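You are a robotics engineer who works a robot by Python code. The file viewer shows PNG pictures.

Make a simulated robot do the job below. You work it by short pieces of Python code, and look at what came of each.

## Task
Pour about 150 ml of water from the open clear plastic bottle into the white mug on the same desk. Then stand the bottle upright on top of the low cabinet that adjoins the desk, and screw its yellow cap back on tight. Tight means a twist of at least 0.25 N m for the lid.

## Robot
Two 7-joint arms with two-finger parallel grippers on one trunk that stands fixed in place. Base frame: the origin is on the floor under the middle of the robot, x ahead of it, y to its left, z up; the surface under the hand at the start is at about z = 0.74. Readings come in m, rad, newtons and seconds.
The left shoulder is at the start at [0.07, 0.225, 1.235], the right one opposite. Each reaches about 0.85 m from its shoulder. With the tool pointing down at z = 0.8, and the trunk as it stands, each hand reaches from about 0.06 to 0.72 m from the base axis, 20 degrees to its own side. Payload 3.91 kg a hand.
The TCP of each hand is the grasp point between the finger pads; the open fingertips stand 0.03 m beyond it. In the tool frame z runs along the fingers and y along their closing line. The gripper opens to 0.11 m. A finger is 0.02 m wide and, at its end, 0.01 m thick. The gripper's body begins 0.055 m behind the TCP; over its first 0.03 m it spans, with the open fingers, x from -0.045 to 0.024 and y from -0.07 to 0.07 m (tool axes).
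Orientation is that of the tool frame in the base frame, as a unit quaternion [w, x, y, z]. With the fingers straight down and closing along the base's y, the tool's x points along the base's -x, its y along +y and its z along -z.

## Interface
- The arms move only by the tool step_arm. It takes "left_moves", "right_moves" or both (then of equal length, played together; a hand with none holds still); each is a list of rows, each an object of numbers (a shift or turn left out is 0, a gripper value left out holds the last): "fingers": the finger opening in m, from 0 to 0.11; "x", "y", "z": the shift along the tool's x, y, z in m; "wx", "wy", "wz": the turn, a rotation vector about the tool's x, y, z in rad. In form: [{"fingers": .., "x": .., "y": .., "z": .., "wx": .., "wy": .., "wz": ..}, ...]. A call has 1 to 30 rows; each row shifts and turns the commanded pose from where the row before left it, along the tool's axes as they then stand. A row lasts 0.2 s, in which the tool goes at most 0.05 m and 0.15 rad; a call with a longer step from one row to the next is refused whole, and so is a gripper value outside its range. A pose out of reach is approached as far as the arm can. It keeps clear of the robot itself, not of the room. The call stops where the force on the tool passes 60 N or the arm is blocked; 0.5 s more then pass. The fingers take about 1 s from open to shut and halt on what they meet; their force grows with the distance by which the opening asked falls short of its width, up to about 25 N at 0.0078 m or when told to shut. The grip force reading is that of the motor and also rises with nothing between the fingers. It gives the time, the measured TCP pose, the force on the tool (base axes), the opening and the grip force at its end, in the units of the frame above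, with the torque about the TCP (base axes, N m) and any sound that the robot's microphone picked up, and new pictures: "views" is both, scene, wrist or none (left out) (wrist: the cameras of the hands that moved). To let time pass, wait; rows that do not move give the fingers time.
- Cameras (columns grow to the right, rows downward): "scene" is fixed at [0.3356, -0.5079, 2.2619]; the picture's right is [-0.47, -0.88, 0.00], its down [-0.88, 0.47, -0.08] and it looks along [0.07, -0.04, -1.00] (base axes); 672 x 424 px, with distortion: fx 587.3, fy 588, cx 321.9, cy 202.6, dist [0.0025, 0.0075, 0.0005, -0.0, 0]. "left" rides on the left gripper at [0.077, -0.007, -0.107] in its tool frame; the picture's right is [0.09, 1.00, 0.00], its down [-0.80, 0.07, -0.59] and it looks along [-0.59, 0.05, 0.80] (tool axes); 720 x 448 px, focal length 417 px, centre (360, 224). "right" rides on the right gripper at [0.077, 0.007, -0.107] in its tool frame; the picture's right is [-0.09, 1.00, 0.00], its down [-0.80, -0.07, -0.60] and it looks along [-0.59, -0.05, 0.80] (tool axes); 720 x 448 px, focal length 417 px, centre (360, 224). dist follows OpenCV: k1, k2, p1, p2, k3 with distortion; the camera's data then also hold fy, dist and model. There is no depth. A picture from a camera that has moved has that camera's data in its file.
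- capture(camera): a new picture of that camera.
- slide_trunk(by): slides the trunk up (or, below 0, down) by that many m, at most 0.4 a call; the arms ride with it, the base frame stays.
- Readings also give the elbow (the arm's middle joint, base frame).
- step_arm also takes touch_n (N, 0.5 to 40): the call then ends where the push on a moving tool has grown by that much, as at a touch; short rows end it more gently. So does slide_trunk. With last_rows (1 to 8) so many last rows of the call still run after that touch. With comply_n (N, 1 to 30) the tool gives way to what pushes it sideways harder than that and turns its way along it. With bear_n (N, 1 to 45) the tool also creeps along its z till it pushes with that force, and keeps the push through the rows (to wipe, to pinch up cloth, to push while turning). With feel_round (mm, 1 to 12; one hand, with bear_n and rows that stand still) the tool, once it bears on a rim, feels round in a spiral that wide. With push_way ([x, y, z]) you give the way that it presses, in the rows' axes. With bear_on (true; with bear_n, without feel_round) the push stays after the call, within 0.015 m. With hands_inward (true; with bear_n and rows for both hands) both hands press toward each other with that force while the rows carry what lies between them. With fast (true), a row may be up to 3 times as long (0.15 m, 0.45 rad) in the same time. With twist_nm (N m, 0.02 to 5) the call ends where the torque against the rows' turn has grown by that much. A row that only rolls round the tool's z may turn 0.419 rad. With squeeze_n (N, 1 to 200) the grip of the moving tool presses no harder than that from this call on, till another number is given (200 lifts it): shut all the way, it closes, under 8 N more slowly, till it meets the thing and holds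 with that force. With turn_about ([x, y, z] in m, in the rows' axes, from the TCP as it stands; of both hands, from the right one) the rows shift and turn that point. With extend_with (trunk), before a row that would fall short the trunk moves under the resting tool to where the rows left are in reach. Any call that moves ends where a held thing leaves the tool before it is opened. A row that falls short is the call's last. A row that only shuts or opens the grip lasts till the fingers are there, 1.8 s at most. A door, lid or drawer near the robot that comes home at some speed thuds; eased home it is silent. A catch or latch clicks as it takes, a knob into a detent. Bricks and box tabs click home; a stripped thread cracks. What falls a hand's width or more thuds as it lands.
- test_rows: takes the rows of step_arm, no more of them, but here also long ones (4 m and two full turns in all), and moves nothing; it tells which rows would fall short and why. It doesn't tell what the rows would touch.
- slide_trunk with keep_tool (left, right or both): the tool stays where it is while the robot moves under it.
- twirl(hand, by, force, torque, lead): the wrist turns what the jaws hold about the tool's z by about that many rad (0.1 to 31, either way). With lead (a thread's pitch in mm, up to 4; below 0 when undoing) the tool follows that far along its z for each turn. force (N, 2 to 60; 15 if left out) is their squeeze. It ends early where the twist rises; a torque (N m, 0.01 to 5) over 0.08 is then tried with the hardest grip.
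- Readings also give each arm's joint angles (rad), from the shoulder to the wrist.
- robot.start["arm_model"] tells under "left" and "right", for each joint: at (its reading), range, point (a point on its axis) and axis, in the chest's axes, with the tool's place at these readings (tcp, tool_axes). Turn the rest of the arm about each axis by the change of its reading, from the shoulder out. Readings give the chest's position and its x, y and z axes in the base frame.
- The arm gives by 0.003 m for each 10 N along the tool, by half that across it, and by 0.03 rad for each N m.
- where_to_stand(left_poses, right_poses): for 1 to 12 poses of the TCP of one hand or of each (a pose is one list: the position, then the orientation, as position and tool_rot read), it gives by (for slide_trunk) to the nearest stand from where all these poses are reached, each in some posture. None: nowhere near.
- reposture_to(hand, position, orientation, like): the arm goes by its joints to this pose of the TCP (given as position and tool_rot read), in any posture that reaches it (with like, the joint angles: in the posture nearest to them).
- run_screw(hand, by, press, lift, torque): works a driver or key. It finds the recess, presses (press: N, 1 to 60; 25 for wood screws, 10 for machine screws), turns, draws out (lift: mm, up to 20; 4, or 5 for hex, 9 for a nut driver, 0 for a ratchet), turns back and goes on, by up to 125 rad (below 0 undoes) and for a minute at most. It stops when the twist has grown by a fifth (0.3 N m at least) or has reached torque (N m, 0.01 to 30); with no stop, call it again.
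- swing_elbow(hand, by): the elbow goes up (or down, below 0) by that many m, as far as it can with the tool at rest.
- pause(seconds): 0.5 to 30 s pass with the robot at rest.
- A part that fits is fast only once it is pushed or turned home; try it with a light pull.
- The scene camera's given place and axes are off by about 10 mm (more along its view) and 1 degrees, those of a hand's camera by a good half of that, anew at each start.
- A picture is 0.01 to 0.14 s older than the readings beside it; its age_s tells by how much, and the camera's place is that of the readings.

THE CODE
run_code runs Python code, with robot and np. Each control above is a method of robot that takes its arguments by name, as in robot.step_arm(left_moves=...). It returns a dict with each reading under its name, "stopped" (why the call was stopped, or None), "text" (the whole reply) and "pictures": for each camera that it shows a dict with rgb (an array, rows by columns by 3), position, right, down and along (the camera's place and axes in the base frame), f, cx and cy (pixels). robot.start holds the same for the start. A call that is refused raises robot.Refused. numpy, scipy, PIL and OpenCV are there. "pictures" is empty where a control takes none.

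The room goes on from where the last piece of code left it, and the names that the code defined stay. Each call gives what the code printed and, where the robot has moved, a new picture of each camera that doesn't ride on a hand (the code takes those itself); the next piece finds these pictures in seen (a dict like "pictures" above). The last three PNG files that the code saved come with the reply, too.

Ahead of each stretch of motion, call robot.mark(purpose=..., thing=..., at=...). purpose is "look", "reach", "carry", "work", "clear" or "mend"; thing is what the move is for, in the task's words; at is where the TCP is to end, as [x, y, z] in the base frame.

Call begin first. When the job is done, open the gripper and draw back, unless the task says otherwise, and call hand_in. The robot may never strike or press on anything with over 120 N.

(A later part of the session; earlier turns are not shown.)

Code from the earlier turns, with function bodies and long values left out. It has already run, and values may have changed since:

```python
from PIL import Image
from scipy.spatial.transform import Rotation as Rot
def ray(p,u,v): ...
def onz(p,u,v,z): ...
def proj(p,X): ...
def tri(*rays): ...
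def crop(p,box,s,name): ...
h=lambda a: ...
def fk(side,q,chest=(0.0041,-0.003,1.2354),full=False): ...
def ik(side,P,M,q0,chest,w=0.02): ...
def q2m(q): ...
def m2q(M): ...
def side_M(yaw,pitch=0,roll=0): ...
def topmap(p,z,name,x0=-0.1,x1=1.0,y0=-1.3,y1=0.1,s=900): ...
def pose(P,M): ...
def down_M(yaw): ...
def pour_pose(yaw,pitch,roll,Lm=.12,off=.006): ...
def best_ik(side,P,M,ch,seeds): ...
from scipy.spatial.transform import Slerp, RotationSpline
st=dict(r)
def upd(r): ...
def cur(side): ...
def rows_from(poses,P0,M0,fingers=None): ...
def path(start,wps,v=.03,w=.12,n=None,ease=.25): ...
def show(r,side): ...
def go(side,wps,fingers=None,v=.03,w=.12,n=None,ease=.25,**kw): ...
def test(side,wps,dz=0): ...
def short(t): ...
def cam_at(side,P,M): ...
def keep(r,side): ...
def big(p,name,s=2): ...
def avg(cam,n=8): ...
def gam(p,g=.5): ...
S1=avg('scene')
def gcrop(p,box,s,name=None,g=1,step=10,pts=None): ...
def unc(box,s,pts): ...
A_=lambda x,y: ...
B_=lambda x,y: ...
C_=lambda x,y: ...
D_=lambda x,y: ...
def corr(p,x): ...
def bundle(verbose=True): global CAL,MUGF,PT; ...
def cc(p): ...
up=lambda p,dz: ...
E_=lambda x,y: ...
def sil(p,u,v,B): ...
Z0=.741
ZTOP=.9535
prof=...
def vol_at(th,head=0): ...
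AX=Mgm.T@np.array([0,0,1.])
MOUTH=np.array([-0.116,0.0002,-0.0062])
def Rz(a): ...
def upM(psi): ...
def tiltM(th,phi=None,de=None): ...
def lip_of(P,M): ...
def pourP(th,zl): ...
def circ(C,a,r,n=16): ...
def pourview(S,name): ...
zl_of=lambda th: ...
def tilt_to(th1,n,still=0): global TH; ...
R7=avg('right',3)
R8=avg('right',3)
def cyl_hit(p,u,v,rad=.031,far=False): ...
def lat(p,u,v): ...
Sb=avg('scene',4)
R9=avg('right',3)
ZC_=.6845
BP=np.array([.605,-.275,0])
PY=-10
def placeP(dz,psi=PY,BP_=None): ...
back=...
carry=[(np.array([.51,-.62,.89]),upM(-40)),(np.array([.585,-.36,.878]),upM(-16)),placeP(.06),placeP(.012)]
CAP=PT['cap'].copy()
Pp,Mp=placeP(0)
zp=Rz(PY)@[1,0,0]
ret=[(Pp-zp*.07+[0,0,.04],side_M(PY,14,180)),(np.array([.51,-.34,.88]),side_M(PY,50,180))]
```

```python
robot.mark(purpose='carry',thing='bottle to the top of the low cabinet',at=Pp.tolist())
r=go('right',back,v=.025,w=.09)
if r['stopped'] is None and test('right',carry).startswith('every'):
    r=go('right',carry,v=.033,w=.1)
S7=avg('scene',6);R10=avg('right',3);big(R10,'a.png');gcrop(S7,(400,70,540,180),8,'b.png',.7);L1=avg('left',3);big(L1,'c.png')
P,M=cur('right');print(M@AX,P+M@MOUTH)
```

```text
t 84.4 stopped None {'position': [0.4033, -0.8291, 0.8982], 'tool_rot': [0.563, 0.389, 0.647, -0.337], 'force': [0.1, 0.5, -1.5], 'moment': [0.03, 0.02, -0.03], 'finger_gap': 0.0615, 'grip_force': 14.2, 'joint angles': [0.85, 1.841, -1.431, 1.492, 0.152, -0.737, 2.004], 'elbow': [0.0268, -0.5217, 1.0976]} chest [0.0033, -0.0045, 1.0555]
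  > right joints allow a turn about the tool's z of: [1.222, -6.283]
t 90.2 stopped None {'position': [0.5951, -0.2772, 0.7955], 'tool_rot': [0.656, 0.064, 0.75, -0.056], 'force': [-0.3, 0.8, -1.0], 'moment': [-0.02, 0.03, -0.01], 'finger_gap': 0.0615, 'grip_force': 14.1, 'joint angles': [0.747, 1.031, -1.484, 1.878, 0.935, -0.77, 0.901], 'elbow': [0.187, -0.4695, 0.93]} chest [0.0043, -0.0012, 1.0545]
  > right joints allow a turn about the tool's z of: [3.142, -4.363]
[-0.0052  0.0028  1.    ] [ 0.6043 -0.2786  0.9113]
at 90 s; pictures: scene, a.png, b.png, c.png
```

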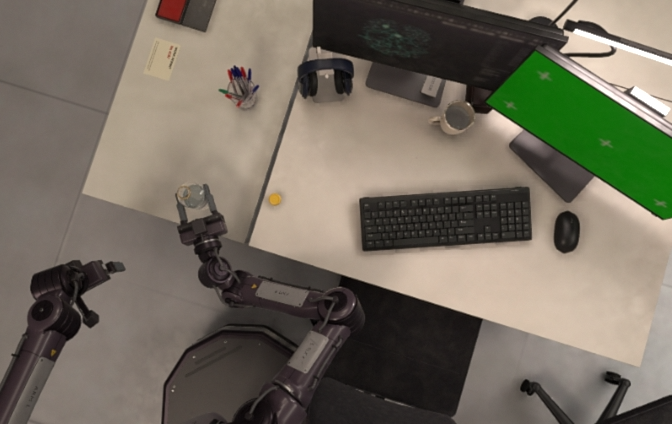

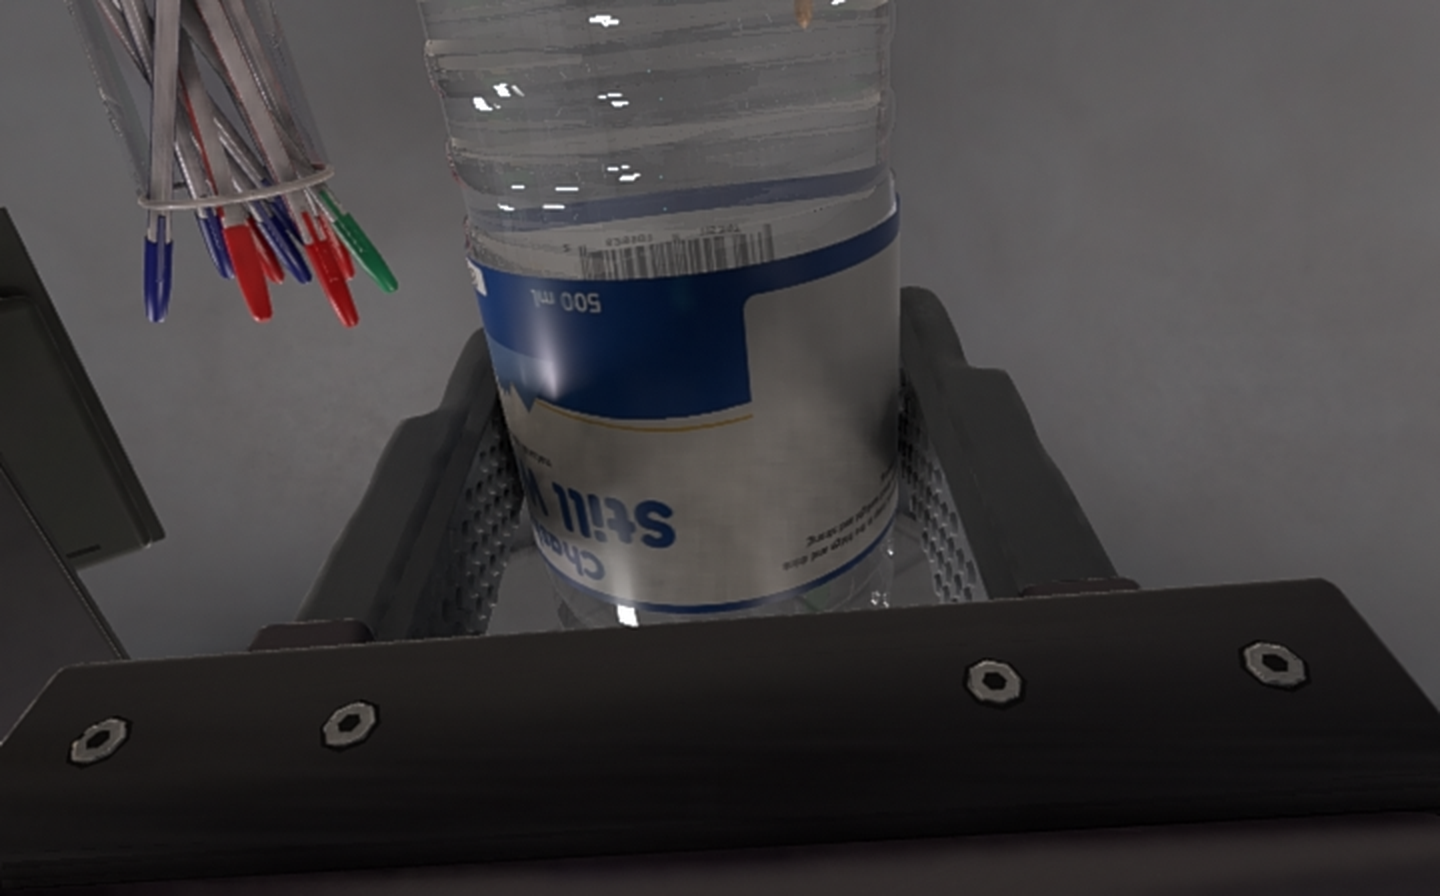

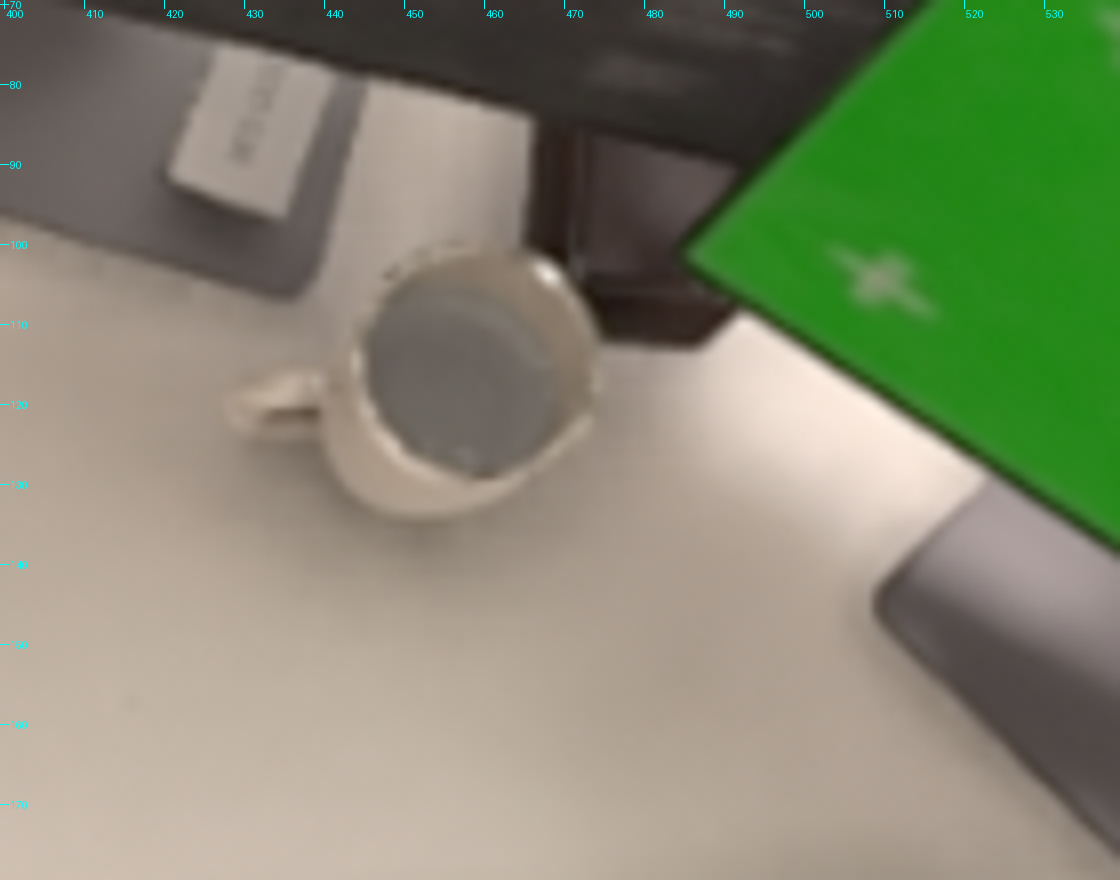

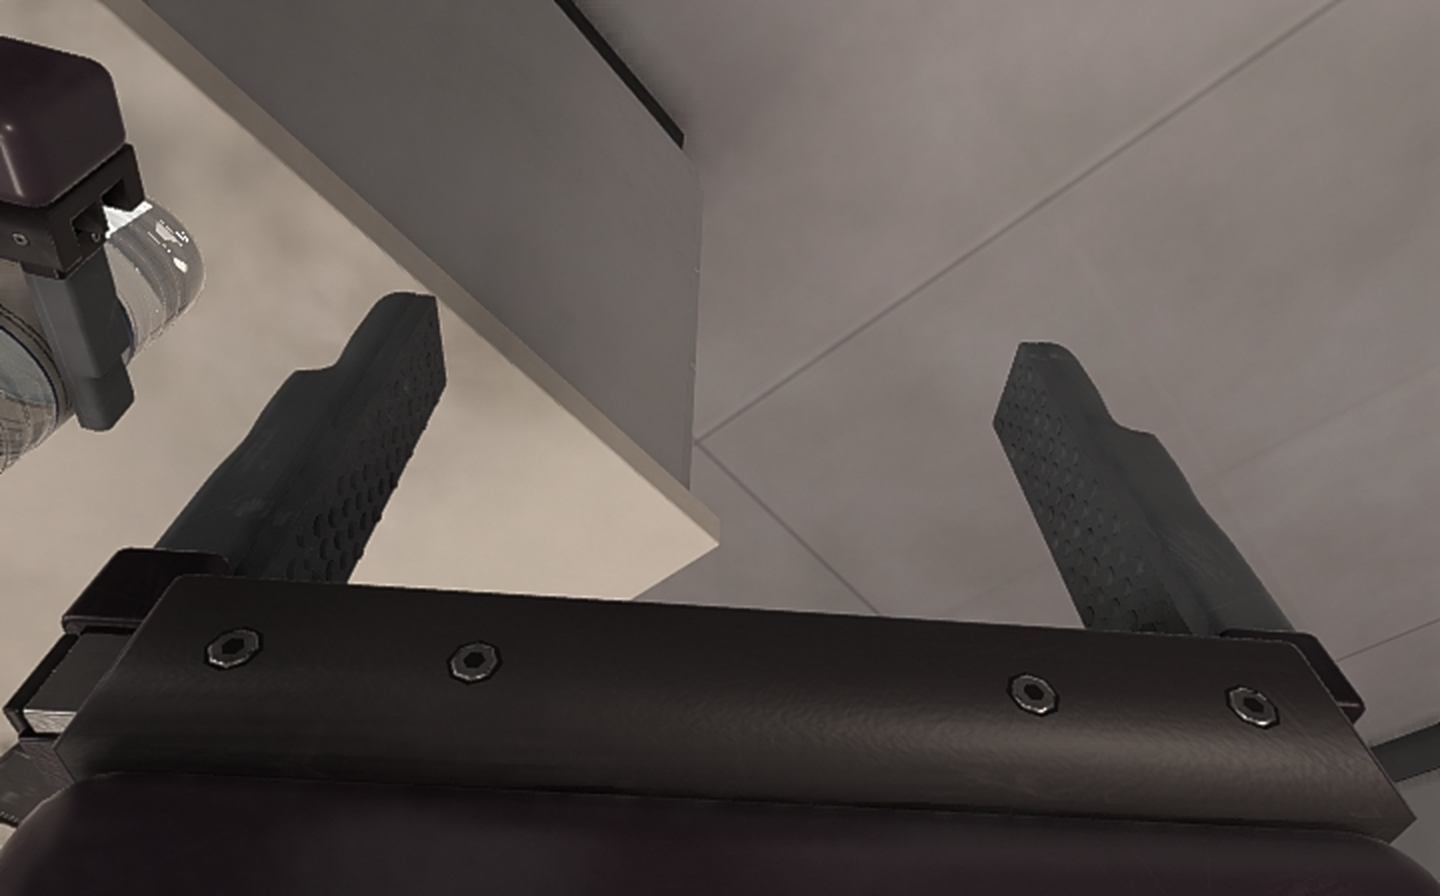

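```python
P,M=cur('right');Mu=upM(PY)
ps=[(P-[0,0,d],Mu) for d in [.003,.006,.008]+list(np.arange(.0095,.024,.0012))]
r=upd(robot.step_arm(right_moves=rows_from(ps,P,M),touch_n=2.5));show(r,'right')
P,M=cur('right');print(M@AX,P+M@MOUTH)
L2=avg('left',3);gcrop(L2,(0,60,200,260),5,'a.png',.7)
im=Image.new('RGB',(1280,640));im.paste(gcrop(S1,(380,120,460,200),8),(0,0));im.paste(gcrop(S7,(380,120,460,200),8),(640,0));im.save('b.png')
```

```text
t 91.8 stopped stopped in row 5 (right hand): the force on the tool changed by as much as was asked; the commanded pose now lies on the row's line, as far along as the tool got {'position': [0.5953, -0.2739, 0.7876], 'tool_rot': [0.652, 0.066, 0.754, -0.055], 'force': [0.7, 0.0, -3.1], 'moment': [0.04, 0.02, 0.02], 'finger_gap': 0.0615, 'grip_force': 14.3, 'joint angles': [0.735, 1.023, -1.482, 1.866, 0.93, -0.766, 0.911], 'elbow': [0.1869, -0.4701, 0.9248]} chest [0.0043, -0.0012, 1.0545]
  > right joints allow a turn about the tool's z of: [3.142, -4.363]
  > stopped in row 5 (right hand): the force on the tool changed by as much as was asked; the commanded pose now lies on the row's line, as far along as the tool got
[ 0.0057 -0.0023  1.    ] [ 0.6058 -0.2759  0.9033]
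at 92 s; pictures: scene, a.png, b.png
```

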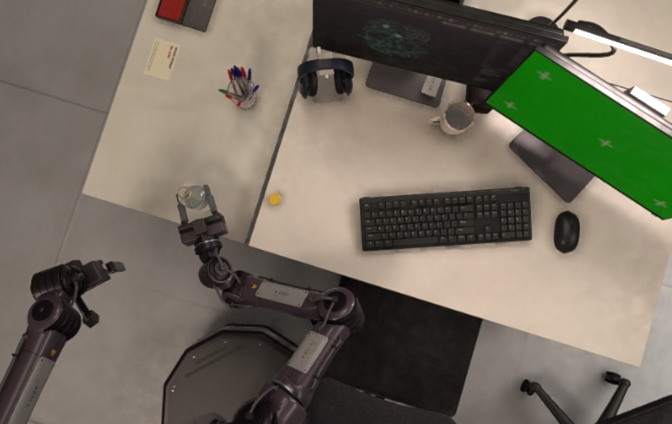

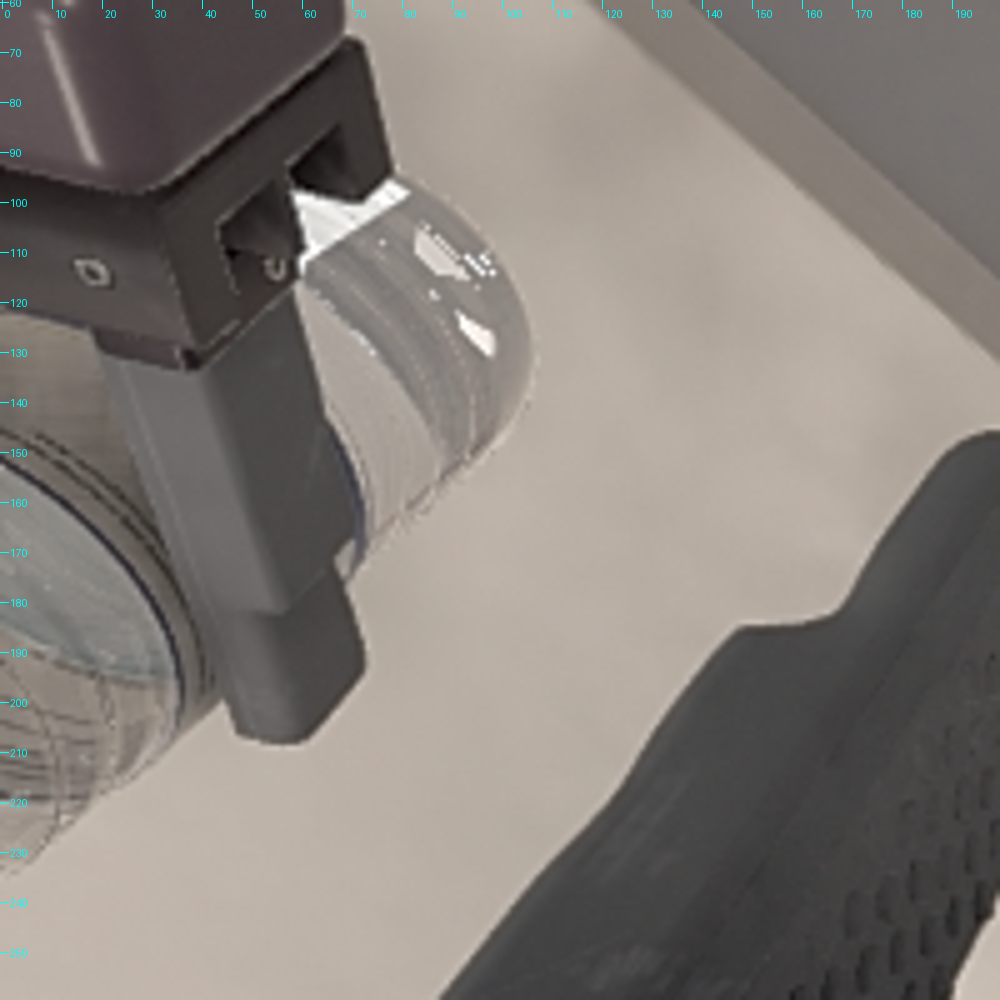

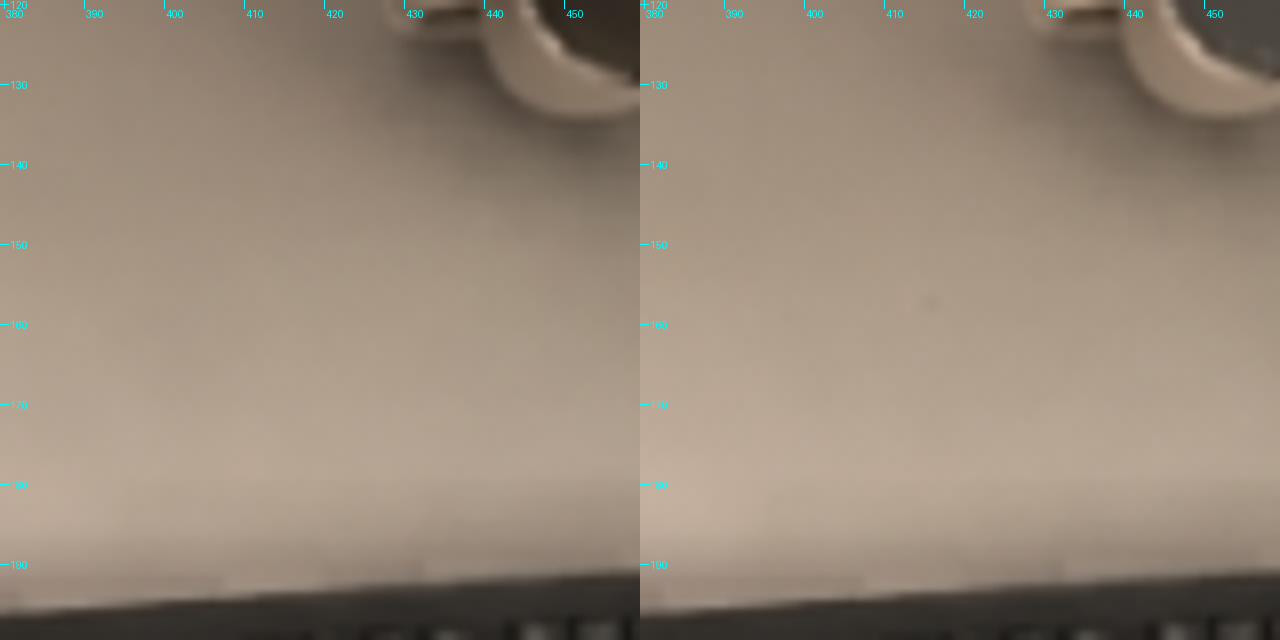

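```python
P,M=cur('right')
Mh=Slerp([0,1],Rot.from_matrix([M,Mu]))(.5).as_matrix()
ps=[(P-[0,0,d],Mh) for d in np.arange(.001,.0141,.001)]
r=upd(robot.step_arm(right_moves=rows_from(ps,P,M),touch_n=3.5));show(r,'right')
r=upd(robot.pause(seconds=.6));show(r,'right')
P,M=cur('right');print(M@AX,P+M@MOUTH)
```

```text
t 92.9 stopped stopped in row 3 (right hand): the force on the tool changed by as much as was asked; the commanded pose now lies on the row's line, as far along as the tool got {'position': [0.5955, -0.2736, 0.7875], 'tool_rot': [0.654, 0.065, 0.752, -0.055], 'force': [-0.1, 0.5, 1.1], 'moment': [0.05, 0.05, -0.02], 'finger_gap': 0.0615, 'grip_force': 13.6, 'joint angles': [0.733, 1.019, -1.484, 1.861, 0.939, -0.761, 0.906], 'elbow': [0.189, -0.4651, 0.9254]} chest [0.0039, -0.0009, 1.0545]
  > right joints allow a turn about the tool's z of: [3.142, -4.363]
  > stopped in row 3 (right hand): the force on the tool changed by as much as was asked; the commanded pose now lies on the row's line, as far along as the tool got
t 93.5 stopped None {'position': [0.5955, -0.2736, 0.7875], 'tool_rot': [0.654, 0.066, 0.751, -0.056], 'force': [-0.3, 0.4, 1.1], 'mean force': [0.0, 0.87, 1.12], 'moment': [0.07, 0.06, 0.01], 'finger_gap': 0.0615, 'grip_force': 14.5, 'joint angles': [0.733, 1.019, -1.484, 1.861, 0.939, -0.761, 0.906], 'elbow': [0.189, -0.4651, 0.9254]} chest [0.0039, -0.0009, 1.0545]
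[-0.0011 -0.0002  1.    ] [ 0.6052 -0.2754  0.9032]
at 93 s; pictures: scene
```

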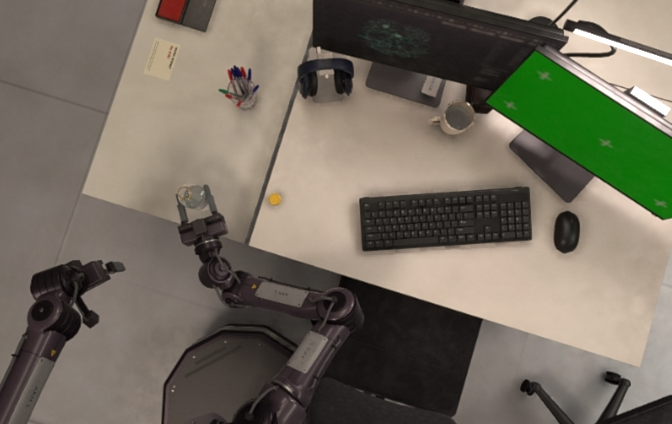

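```python
Pp,Mp=cur('right');BN=Pp+Mp@MOUTH;BP=BN*[1,1,0]
zp=Rz(PY)@[1,0,0]
r1=(Pp-zp*.072+[0,0,.035],side_M(PY,17,180))
robot.mark(purpose='clear',thing='bottle on the low cabinet',at=r1[0].tolist())
rows=[dict(fingers=.085)]+rows_from(path((Pp,Mp),[r1],v=.018),Pp,Mp)
print(robot.test_rows(right_moves=rows)['text'])
r=upd(robot.step_arm(right_moves=rows));show(r,'right')
R11=avg('right',6);S8=avg('scene',6);L3=avg('left',4);big(R11,'a.png');big(L3,'b.png')
gcrop(S8,(160,160,300,250),9,'c.png',.7,pts=proj(cc(S8),np.r_[circ(BN-[0,0,.014],[0,0,1],.016,8),circ(CAP,[0,0,1],.015,8)]))
```

```text
every row is in reach
t 96.3 stopped None {'position': [0.5247, -0.2618, 0.8241], 'tool_rot': [0.59, 0.07, 0.802, -0.053], 'force': [-0.3, 0.3, 0.6], 'moment': [0.01, 0.0, 0.0], 'finger_gap': 0.0845, 'grip_force': 0.0, 'joint angles': [0.703, 1.203, -1.44, 2.224, 0.899, -0.99, 0.838], 'elbow': [0.1546, -0.4971, 0.9591]} chest [0.0034, -0.0016, 1.0543]
  > right joints allow a turn about the tool's z of: [3.142, -4.189]
at 96 s; pictures: scene, a.png, b.png, c.png
```

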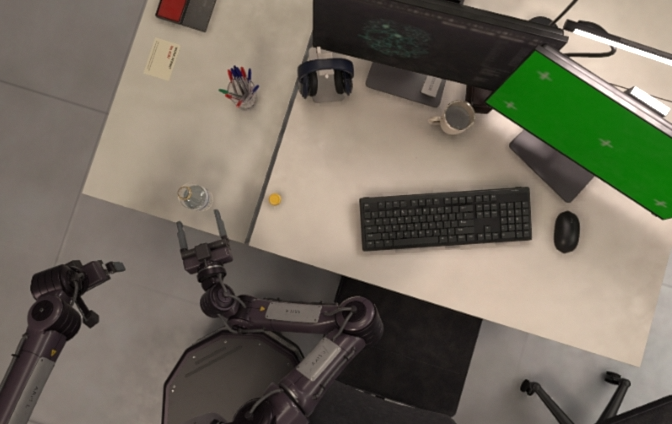

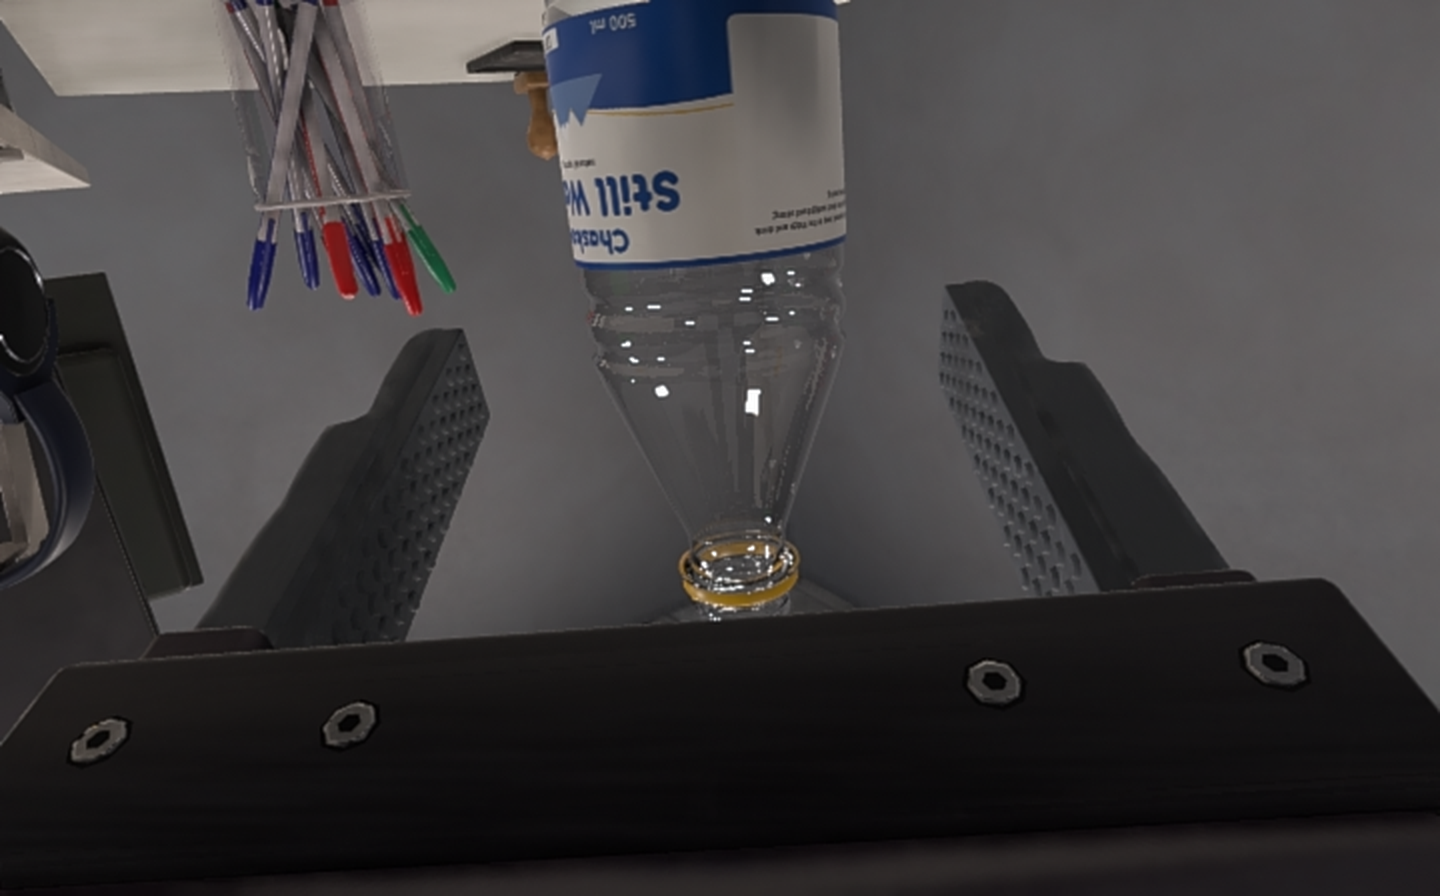

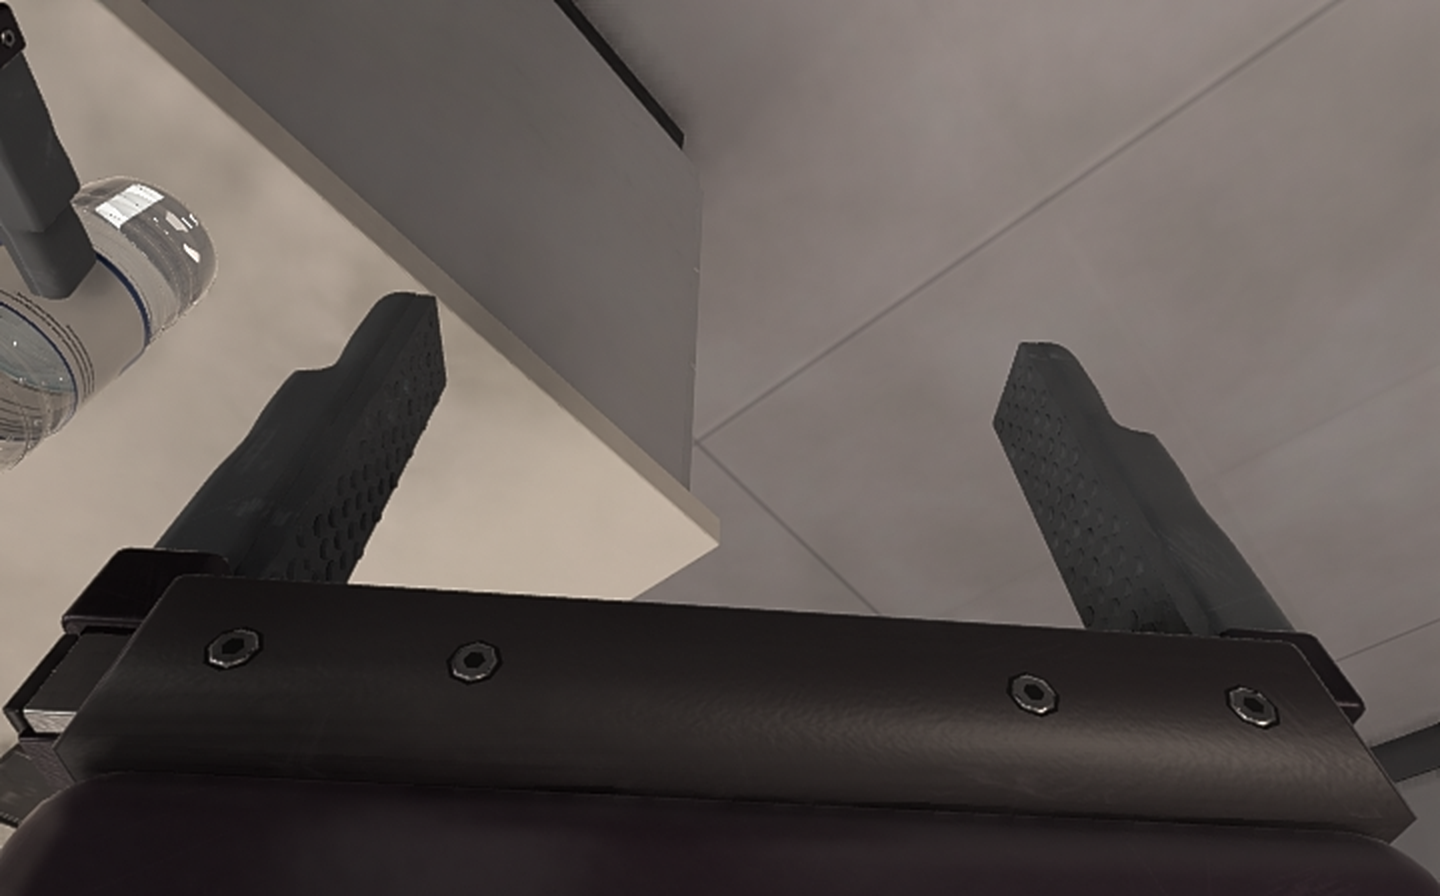

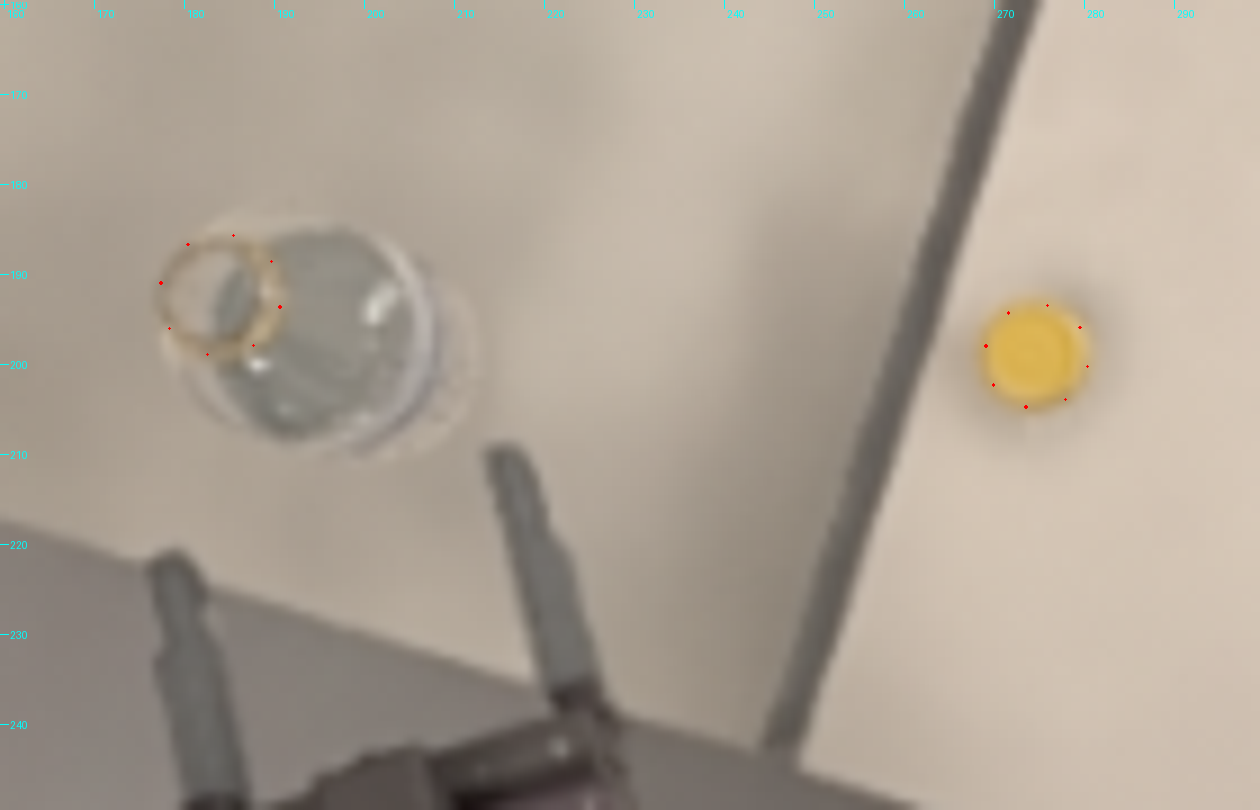

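```python
CY=100;LY,LP=-50,12;zl=Rz(LY)@[1,0,0]
rw=[(np.array([.515,-.35,.875]),side_M(12,52,180-25)),(np.r_[CAP[:2],.83],down_M(CY))]
lw=[(np.array([.525,-.09,.90]),side_M(LY,55,70)),(BP-zl*.09+[0,0,.82],side_M(LY,LP+4,0))]
lg=(BP-zl*.008+[0,0,.785],side_M(LY,LP,0))
print('L',test('left',lw+[lg]))
print('R',test('right',rw+[(np.r_[CAP[:2],.77],down_M(CY)),(np.r_[CAP[:2]+[.02,.03],.9],down_M(CY+60)),(BP+[0,0,.96],down_M(250)),(BP+[0,0,.92],down_M(250)),(BP+[0,0,.92],down_M(130)),(BP+[0,0,.92],down_M(10)),(BP+[0,0,.92],down_M(-45))]))
n=26
rr=rows_from(path(cur('right'),rw,n=n),*cur('right'));rr[8]['fingers']=.055
ll=rows_from(path(cur('left'),lw,n=n),*cur('left'));ll[4]['fingers']=.095
print(max(np.linalg.norm([x['wx'],x['wy'],x['wz']]) for x in rr+ll))
t=robot.test_rows(right_moves=rr,left_moves=ll)['text'];print(t)
```

```text
L every row is in reach
R every row is in reach
0.1359390590071421
every row is in reach
at 96 s; pictures: scene
```

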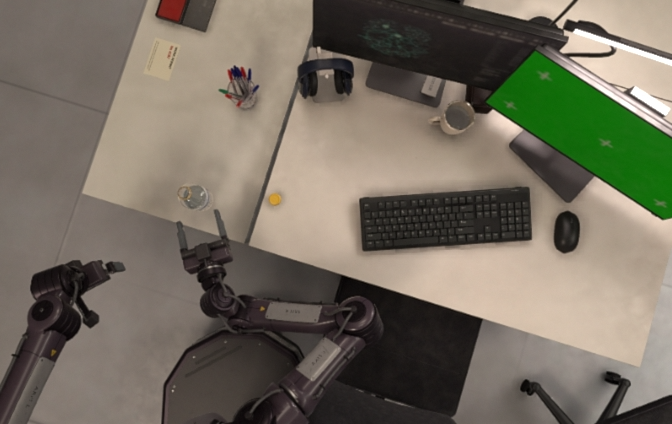

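```python
def handpts(gap):
    g=gap/2
    pts=[(x,s*y,z) for x in(-.01,.01) for s in(-1,1) for y in(g,g+.012) for z in(.03,0,-.03,-.055)]
    pts+=[(x,y,z) for x in(-.045,0,.024) for y in(-.06,0,.06) for z in(-.055,-.1)]
    pts+=[(x,y,z) for x in(.065,.105) for y in(-.025,.025) for z in(-.095,-.135)]
    return np.array(pts)
def clear(ps,gap):
    out=[]
    for P,M in ps:
        X=P+handpts(gap)@M.T
        rb=np.interp(X[:,2]+.05,*prof.T); d=np.linalg.norm(X[:,:2]-BP[:2],axis=1)-np.maximum(rb,.017)
        d=np.hypot(np.maximum(d,0),np.maximum(X[:,2]-.904,0))
        over=(X[:,0]-X[:,1]>.75)&(X[:,0]+X[:,1]<.12)
        out.append((d.min(),(X[over,2]-.741).min() if over.any() else 1))
    return np.array(out).min(0)
pr=path(cur('right'),rw,n=n);pl=path(cur('left'),lw,n=n)
cr,cl=clear(pr,.085),clear(pl,.095);print(cr,cl)
from scipy.spatial.distance import cdist
dm=min(cdist(a[0]+handpts(.085)@a[1].T,b[0]+handpts(.11)@b[1].T).min() for a,b in zip(pr,pl));print(dm)
if cr.min()>.015 and cl.min()>.015 and dm>.05:
    robot.mark(purpose='reach',thing='yellow cap (right hand) and bottle (left hand)',at=[float(CAP[0]),float(CAP[1]),.771])
    r=upd(robot.step_arm(right_moves=rr,left_moves=ll));show(r,'right');show(r,'left')
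    R12=avg('right',6);L4=avg('left',6);S9=avg('scene',4);big(R12,'a.png');big(L4,'b.png')
```

```text
[0.0317 0.059 ] [0.0445 1.    ]
0.11550006150793636
t 102.3 stopped None {'position': [0.5025, -0.4547, 0.8261], 'tool_rot': [-0.001, 0.766, -0.643, 0.002], 'force': [-0.6, 1.0, -0.2], 'moment': [-0.01, 0.02, 0.01], 'finger_gap': 0.0556, 'grip_force': 0.1, 'joint angles': [2.044, 1.084, -2.135, 1.391, -1.466, 0.23, 0.084], 'elbow': [0.2137, -0.481, 1.1161]} chest [0.0047, -0.0027, 1.054]
  > left joints allow a turn about the tool's z of: [2.094, -4.014]
  > right joints allow a turn about the tool's z of: [2.793, -3.142]
t 102.3 stopped None {'position': [0.5461, -0.205, 0.8204], 'tool_rot': [0.254, 0.726, -0.339, 0.542], 'force': [0.8, -0.4, -0.4], 'moment': [0.02, 0.02, -0.01], 'finger_gap': 0.0948, 'grip_force': 0.1, 'joint angles': [1.506, 0.171, -2.028, 1.593, 0.182, -0.545, -1.487], 'elbow': [0.3665, 0.2581, 1.0236]} chest [0.0047, -0.0027, 1.054]
  > left joints allow a turn about the tool's z of: [2.094, -4.014]
  > right joints allow a turn about the tool's z of: [2.793, -3.142]
at 102 s; pictures: scene, a.png, b.png
```

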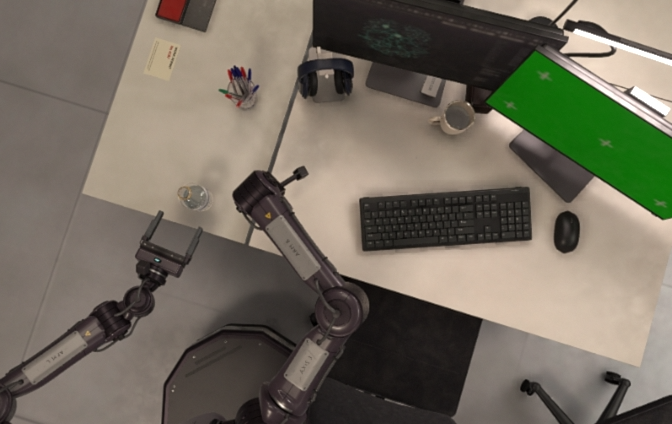

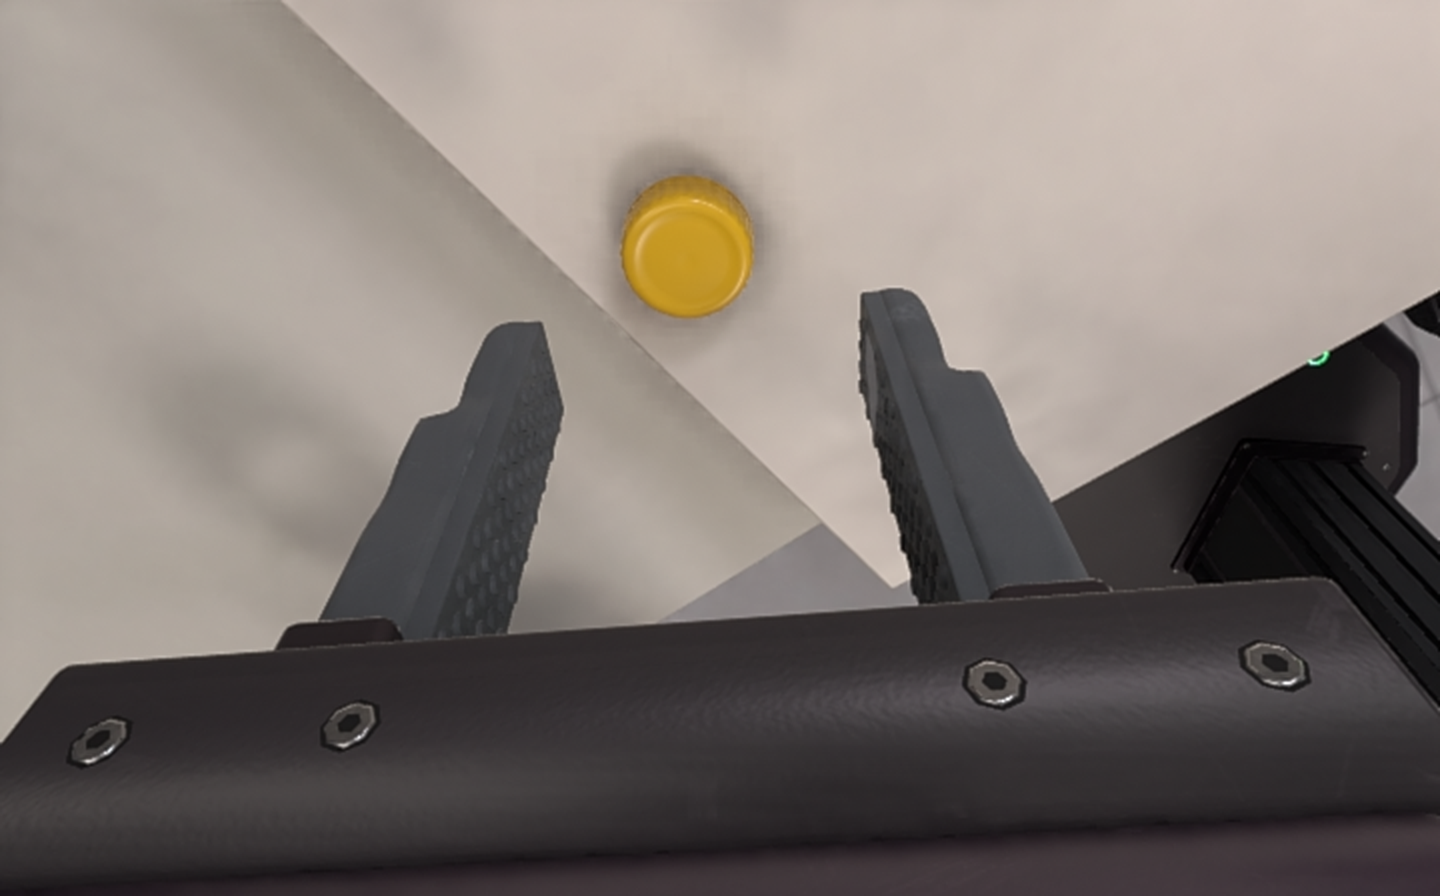

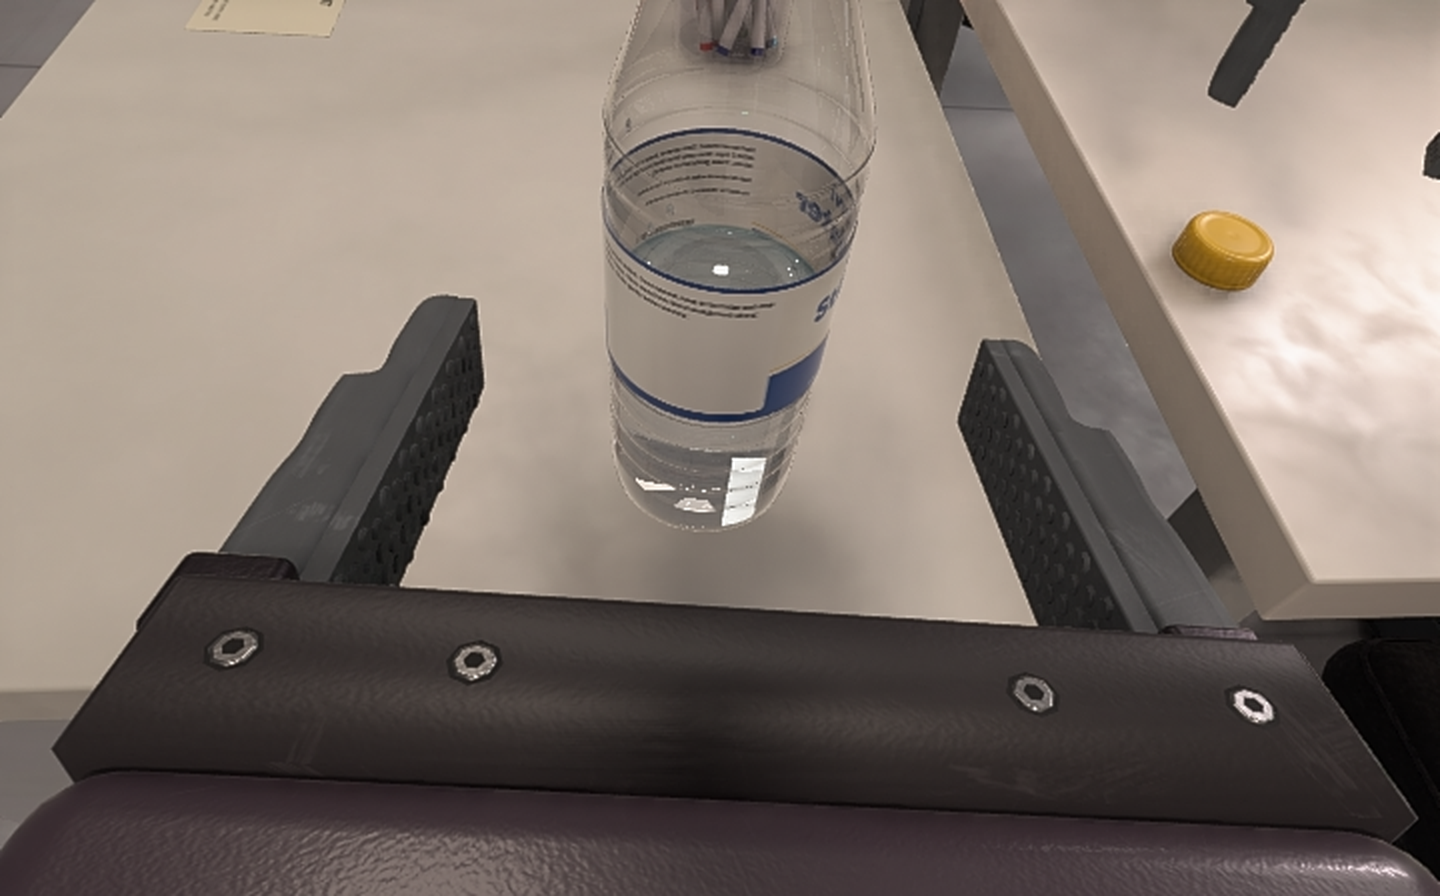

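```python
gcrop(R12,(240,70,470,215),6,'a.png',.8);gcrop(L4,(570,20,660,160),7,'b.png',.8);gcrop(R11,(325,250,415,320),12,'c.png',.6)
print({k:proj(cc(L4),PT[k]).round(1).tolist() for k in ('cap','c3','c4','deskc')},{k:proj(cc(R12),PT[k]).round(1).tolist() for k in ('cap','deskc')},{k:proj(cc(R11),PT[k]).round(1).tolist() for k in ('pg','p1','p2')},proj(cc(R11),BN-[0,0,.014]))
```

```text
{'cap': [621.0, 123.6], 'c3': [158.2, 25.6], 'c4': [84.3, 22.8], 'deskc': [663.6, 300.7]} {'cap': [350.8, 130.6], 'deskc': [447.2, 296.0]} {'pg': [227.8, 143.3], 'p1': [128.2, 148.6], 'p2': [157.0, 137.8]} [372.0756 282.0137]
at 102 s; pictures: a.png, b.png, c.png
```

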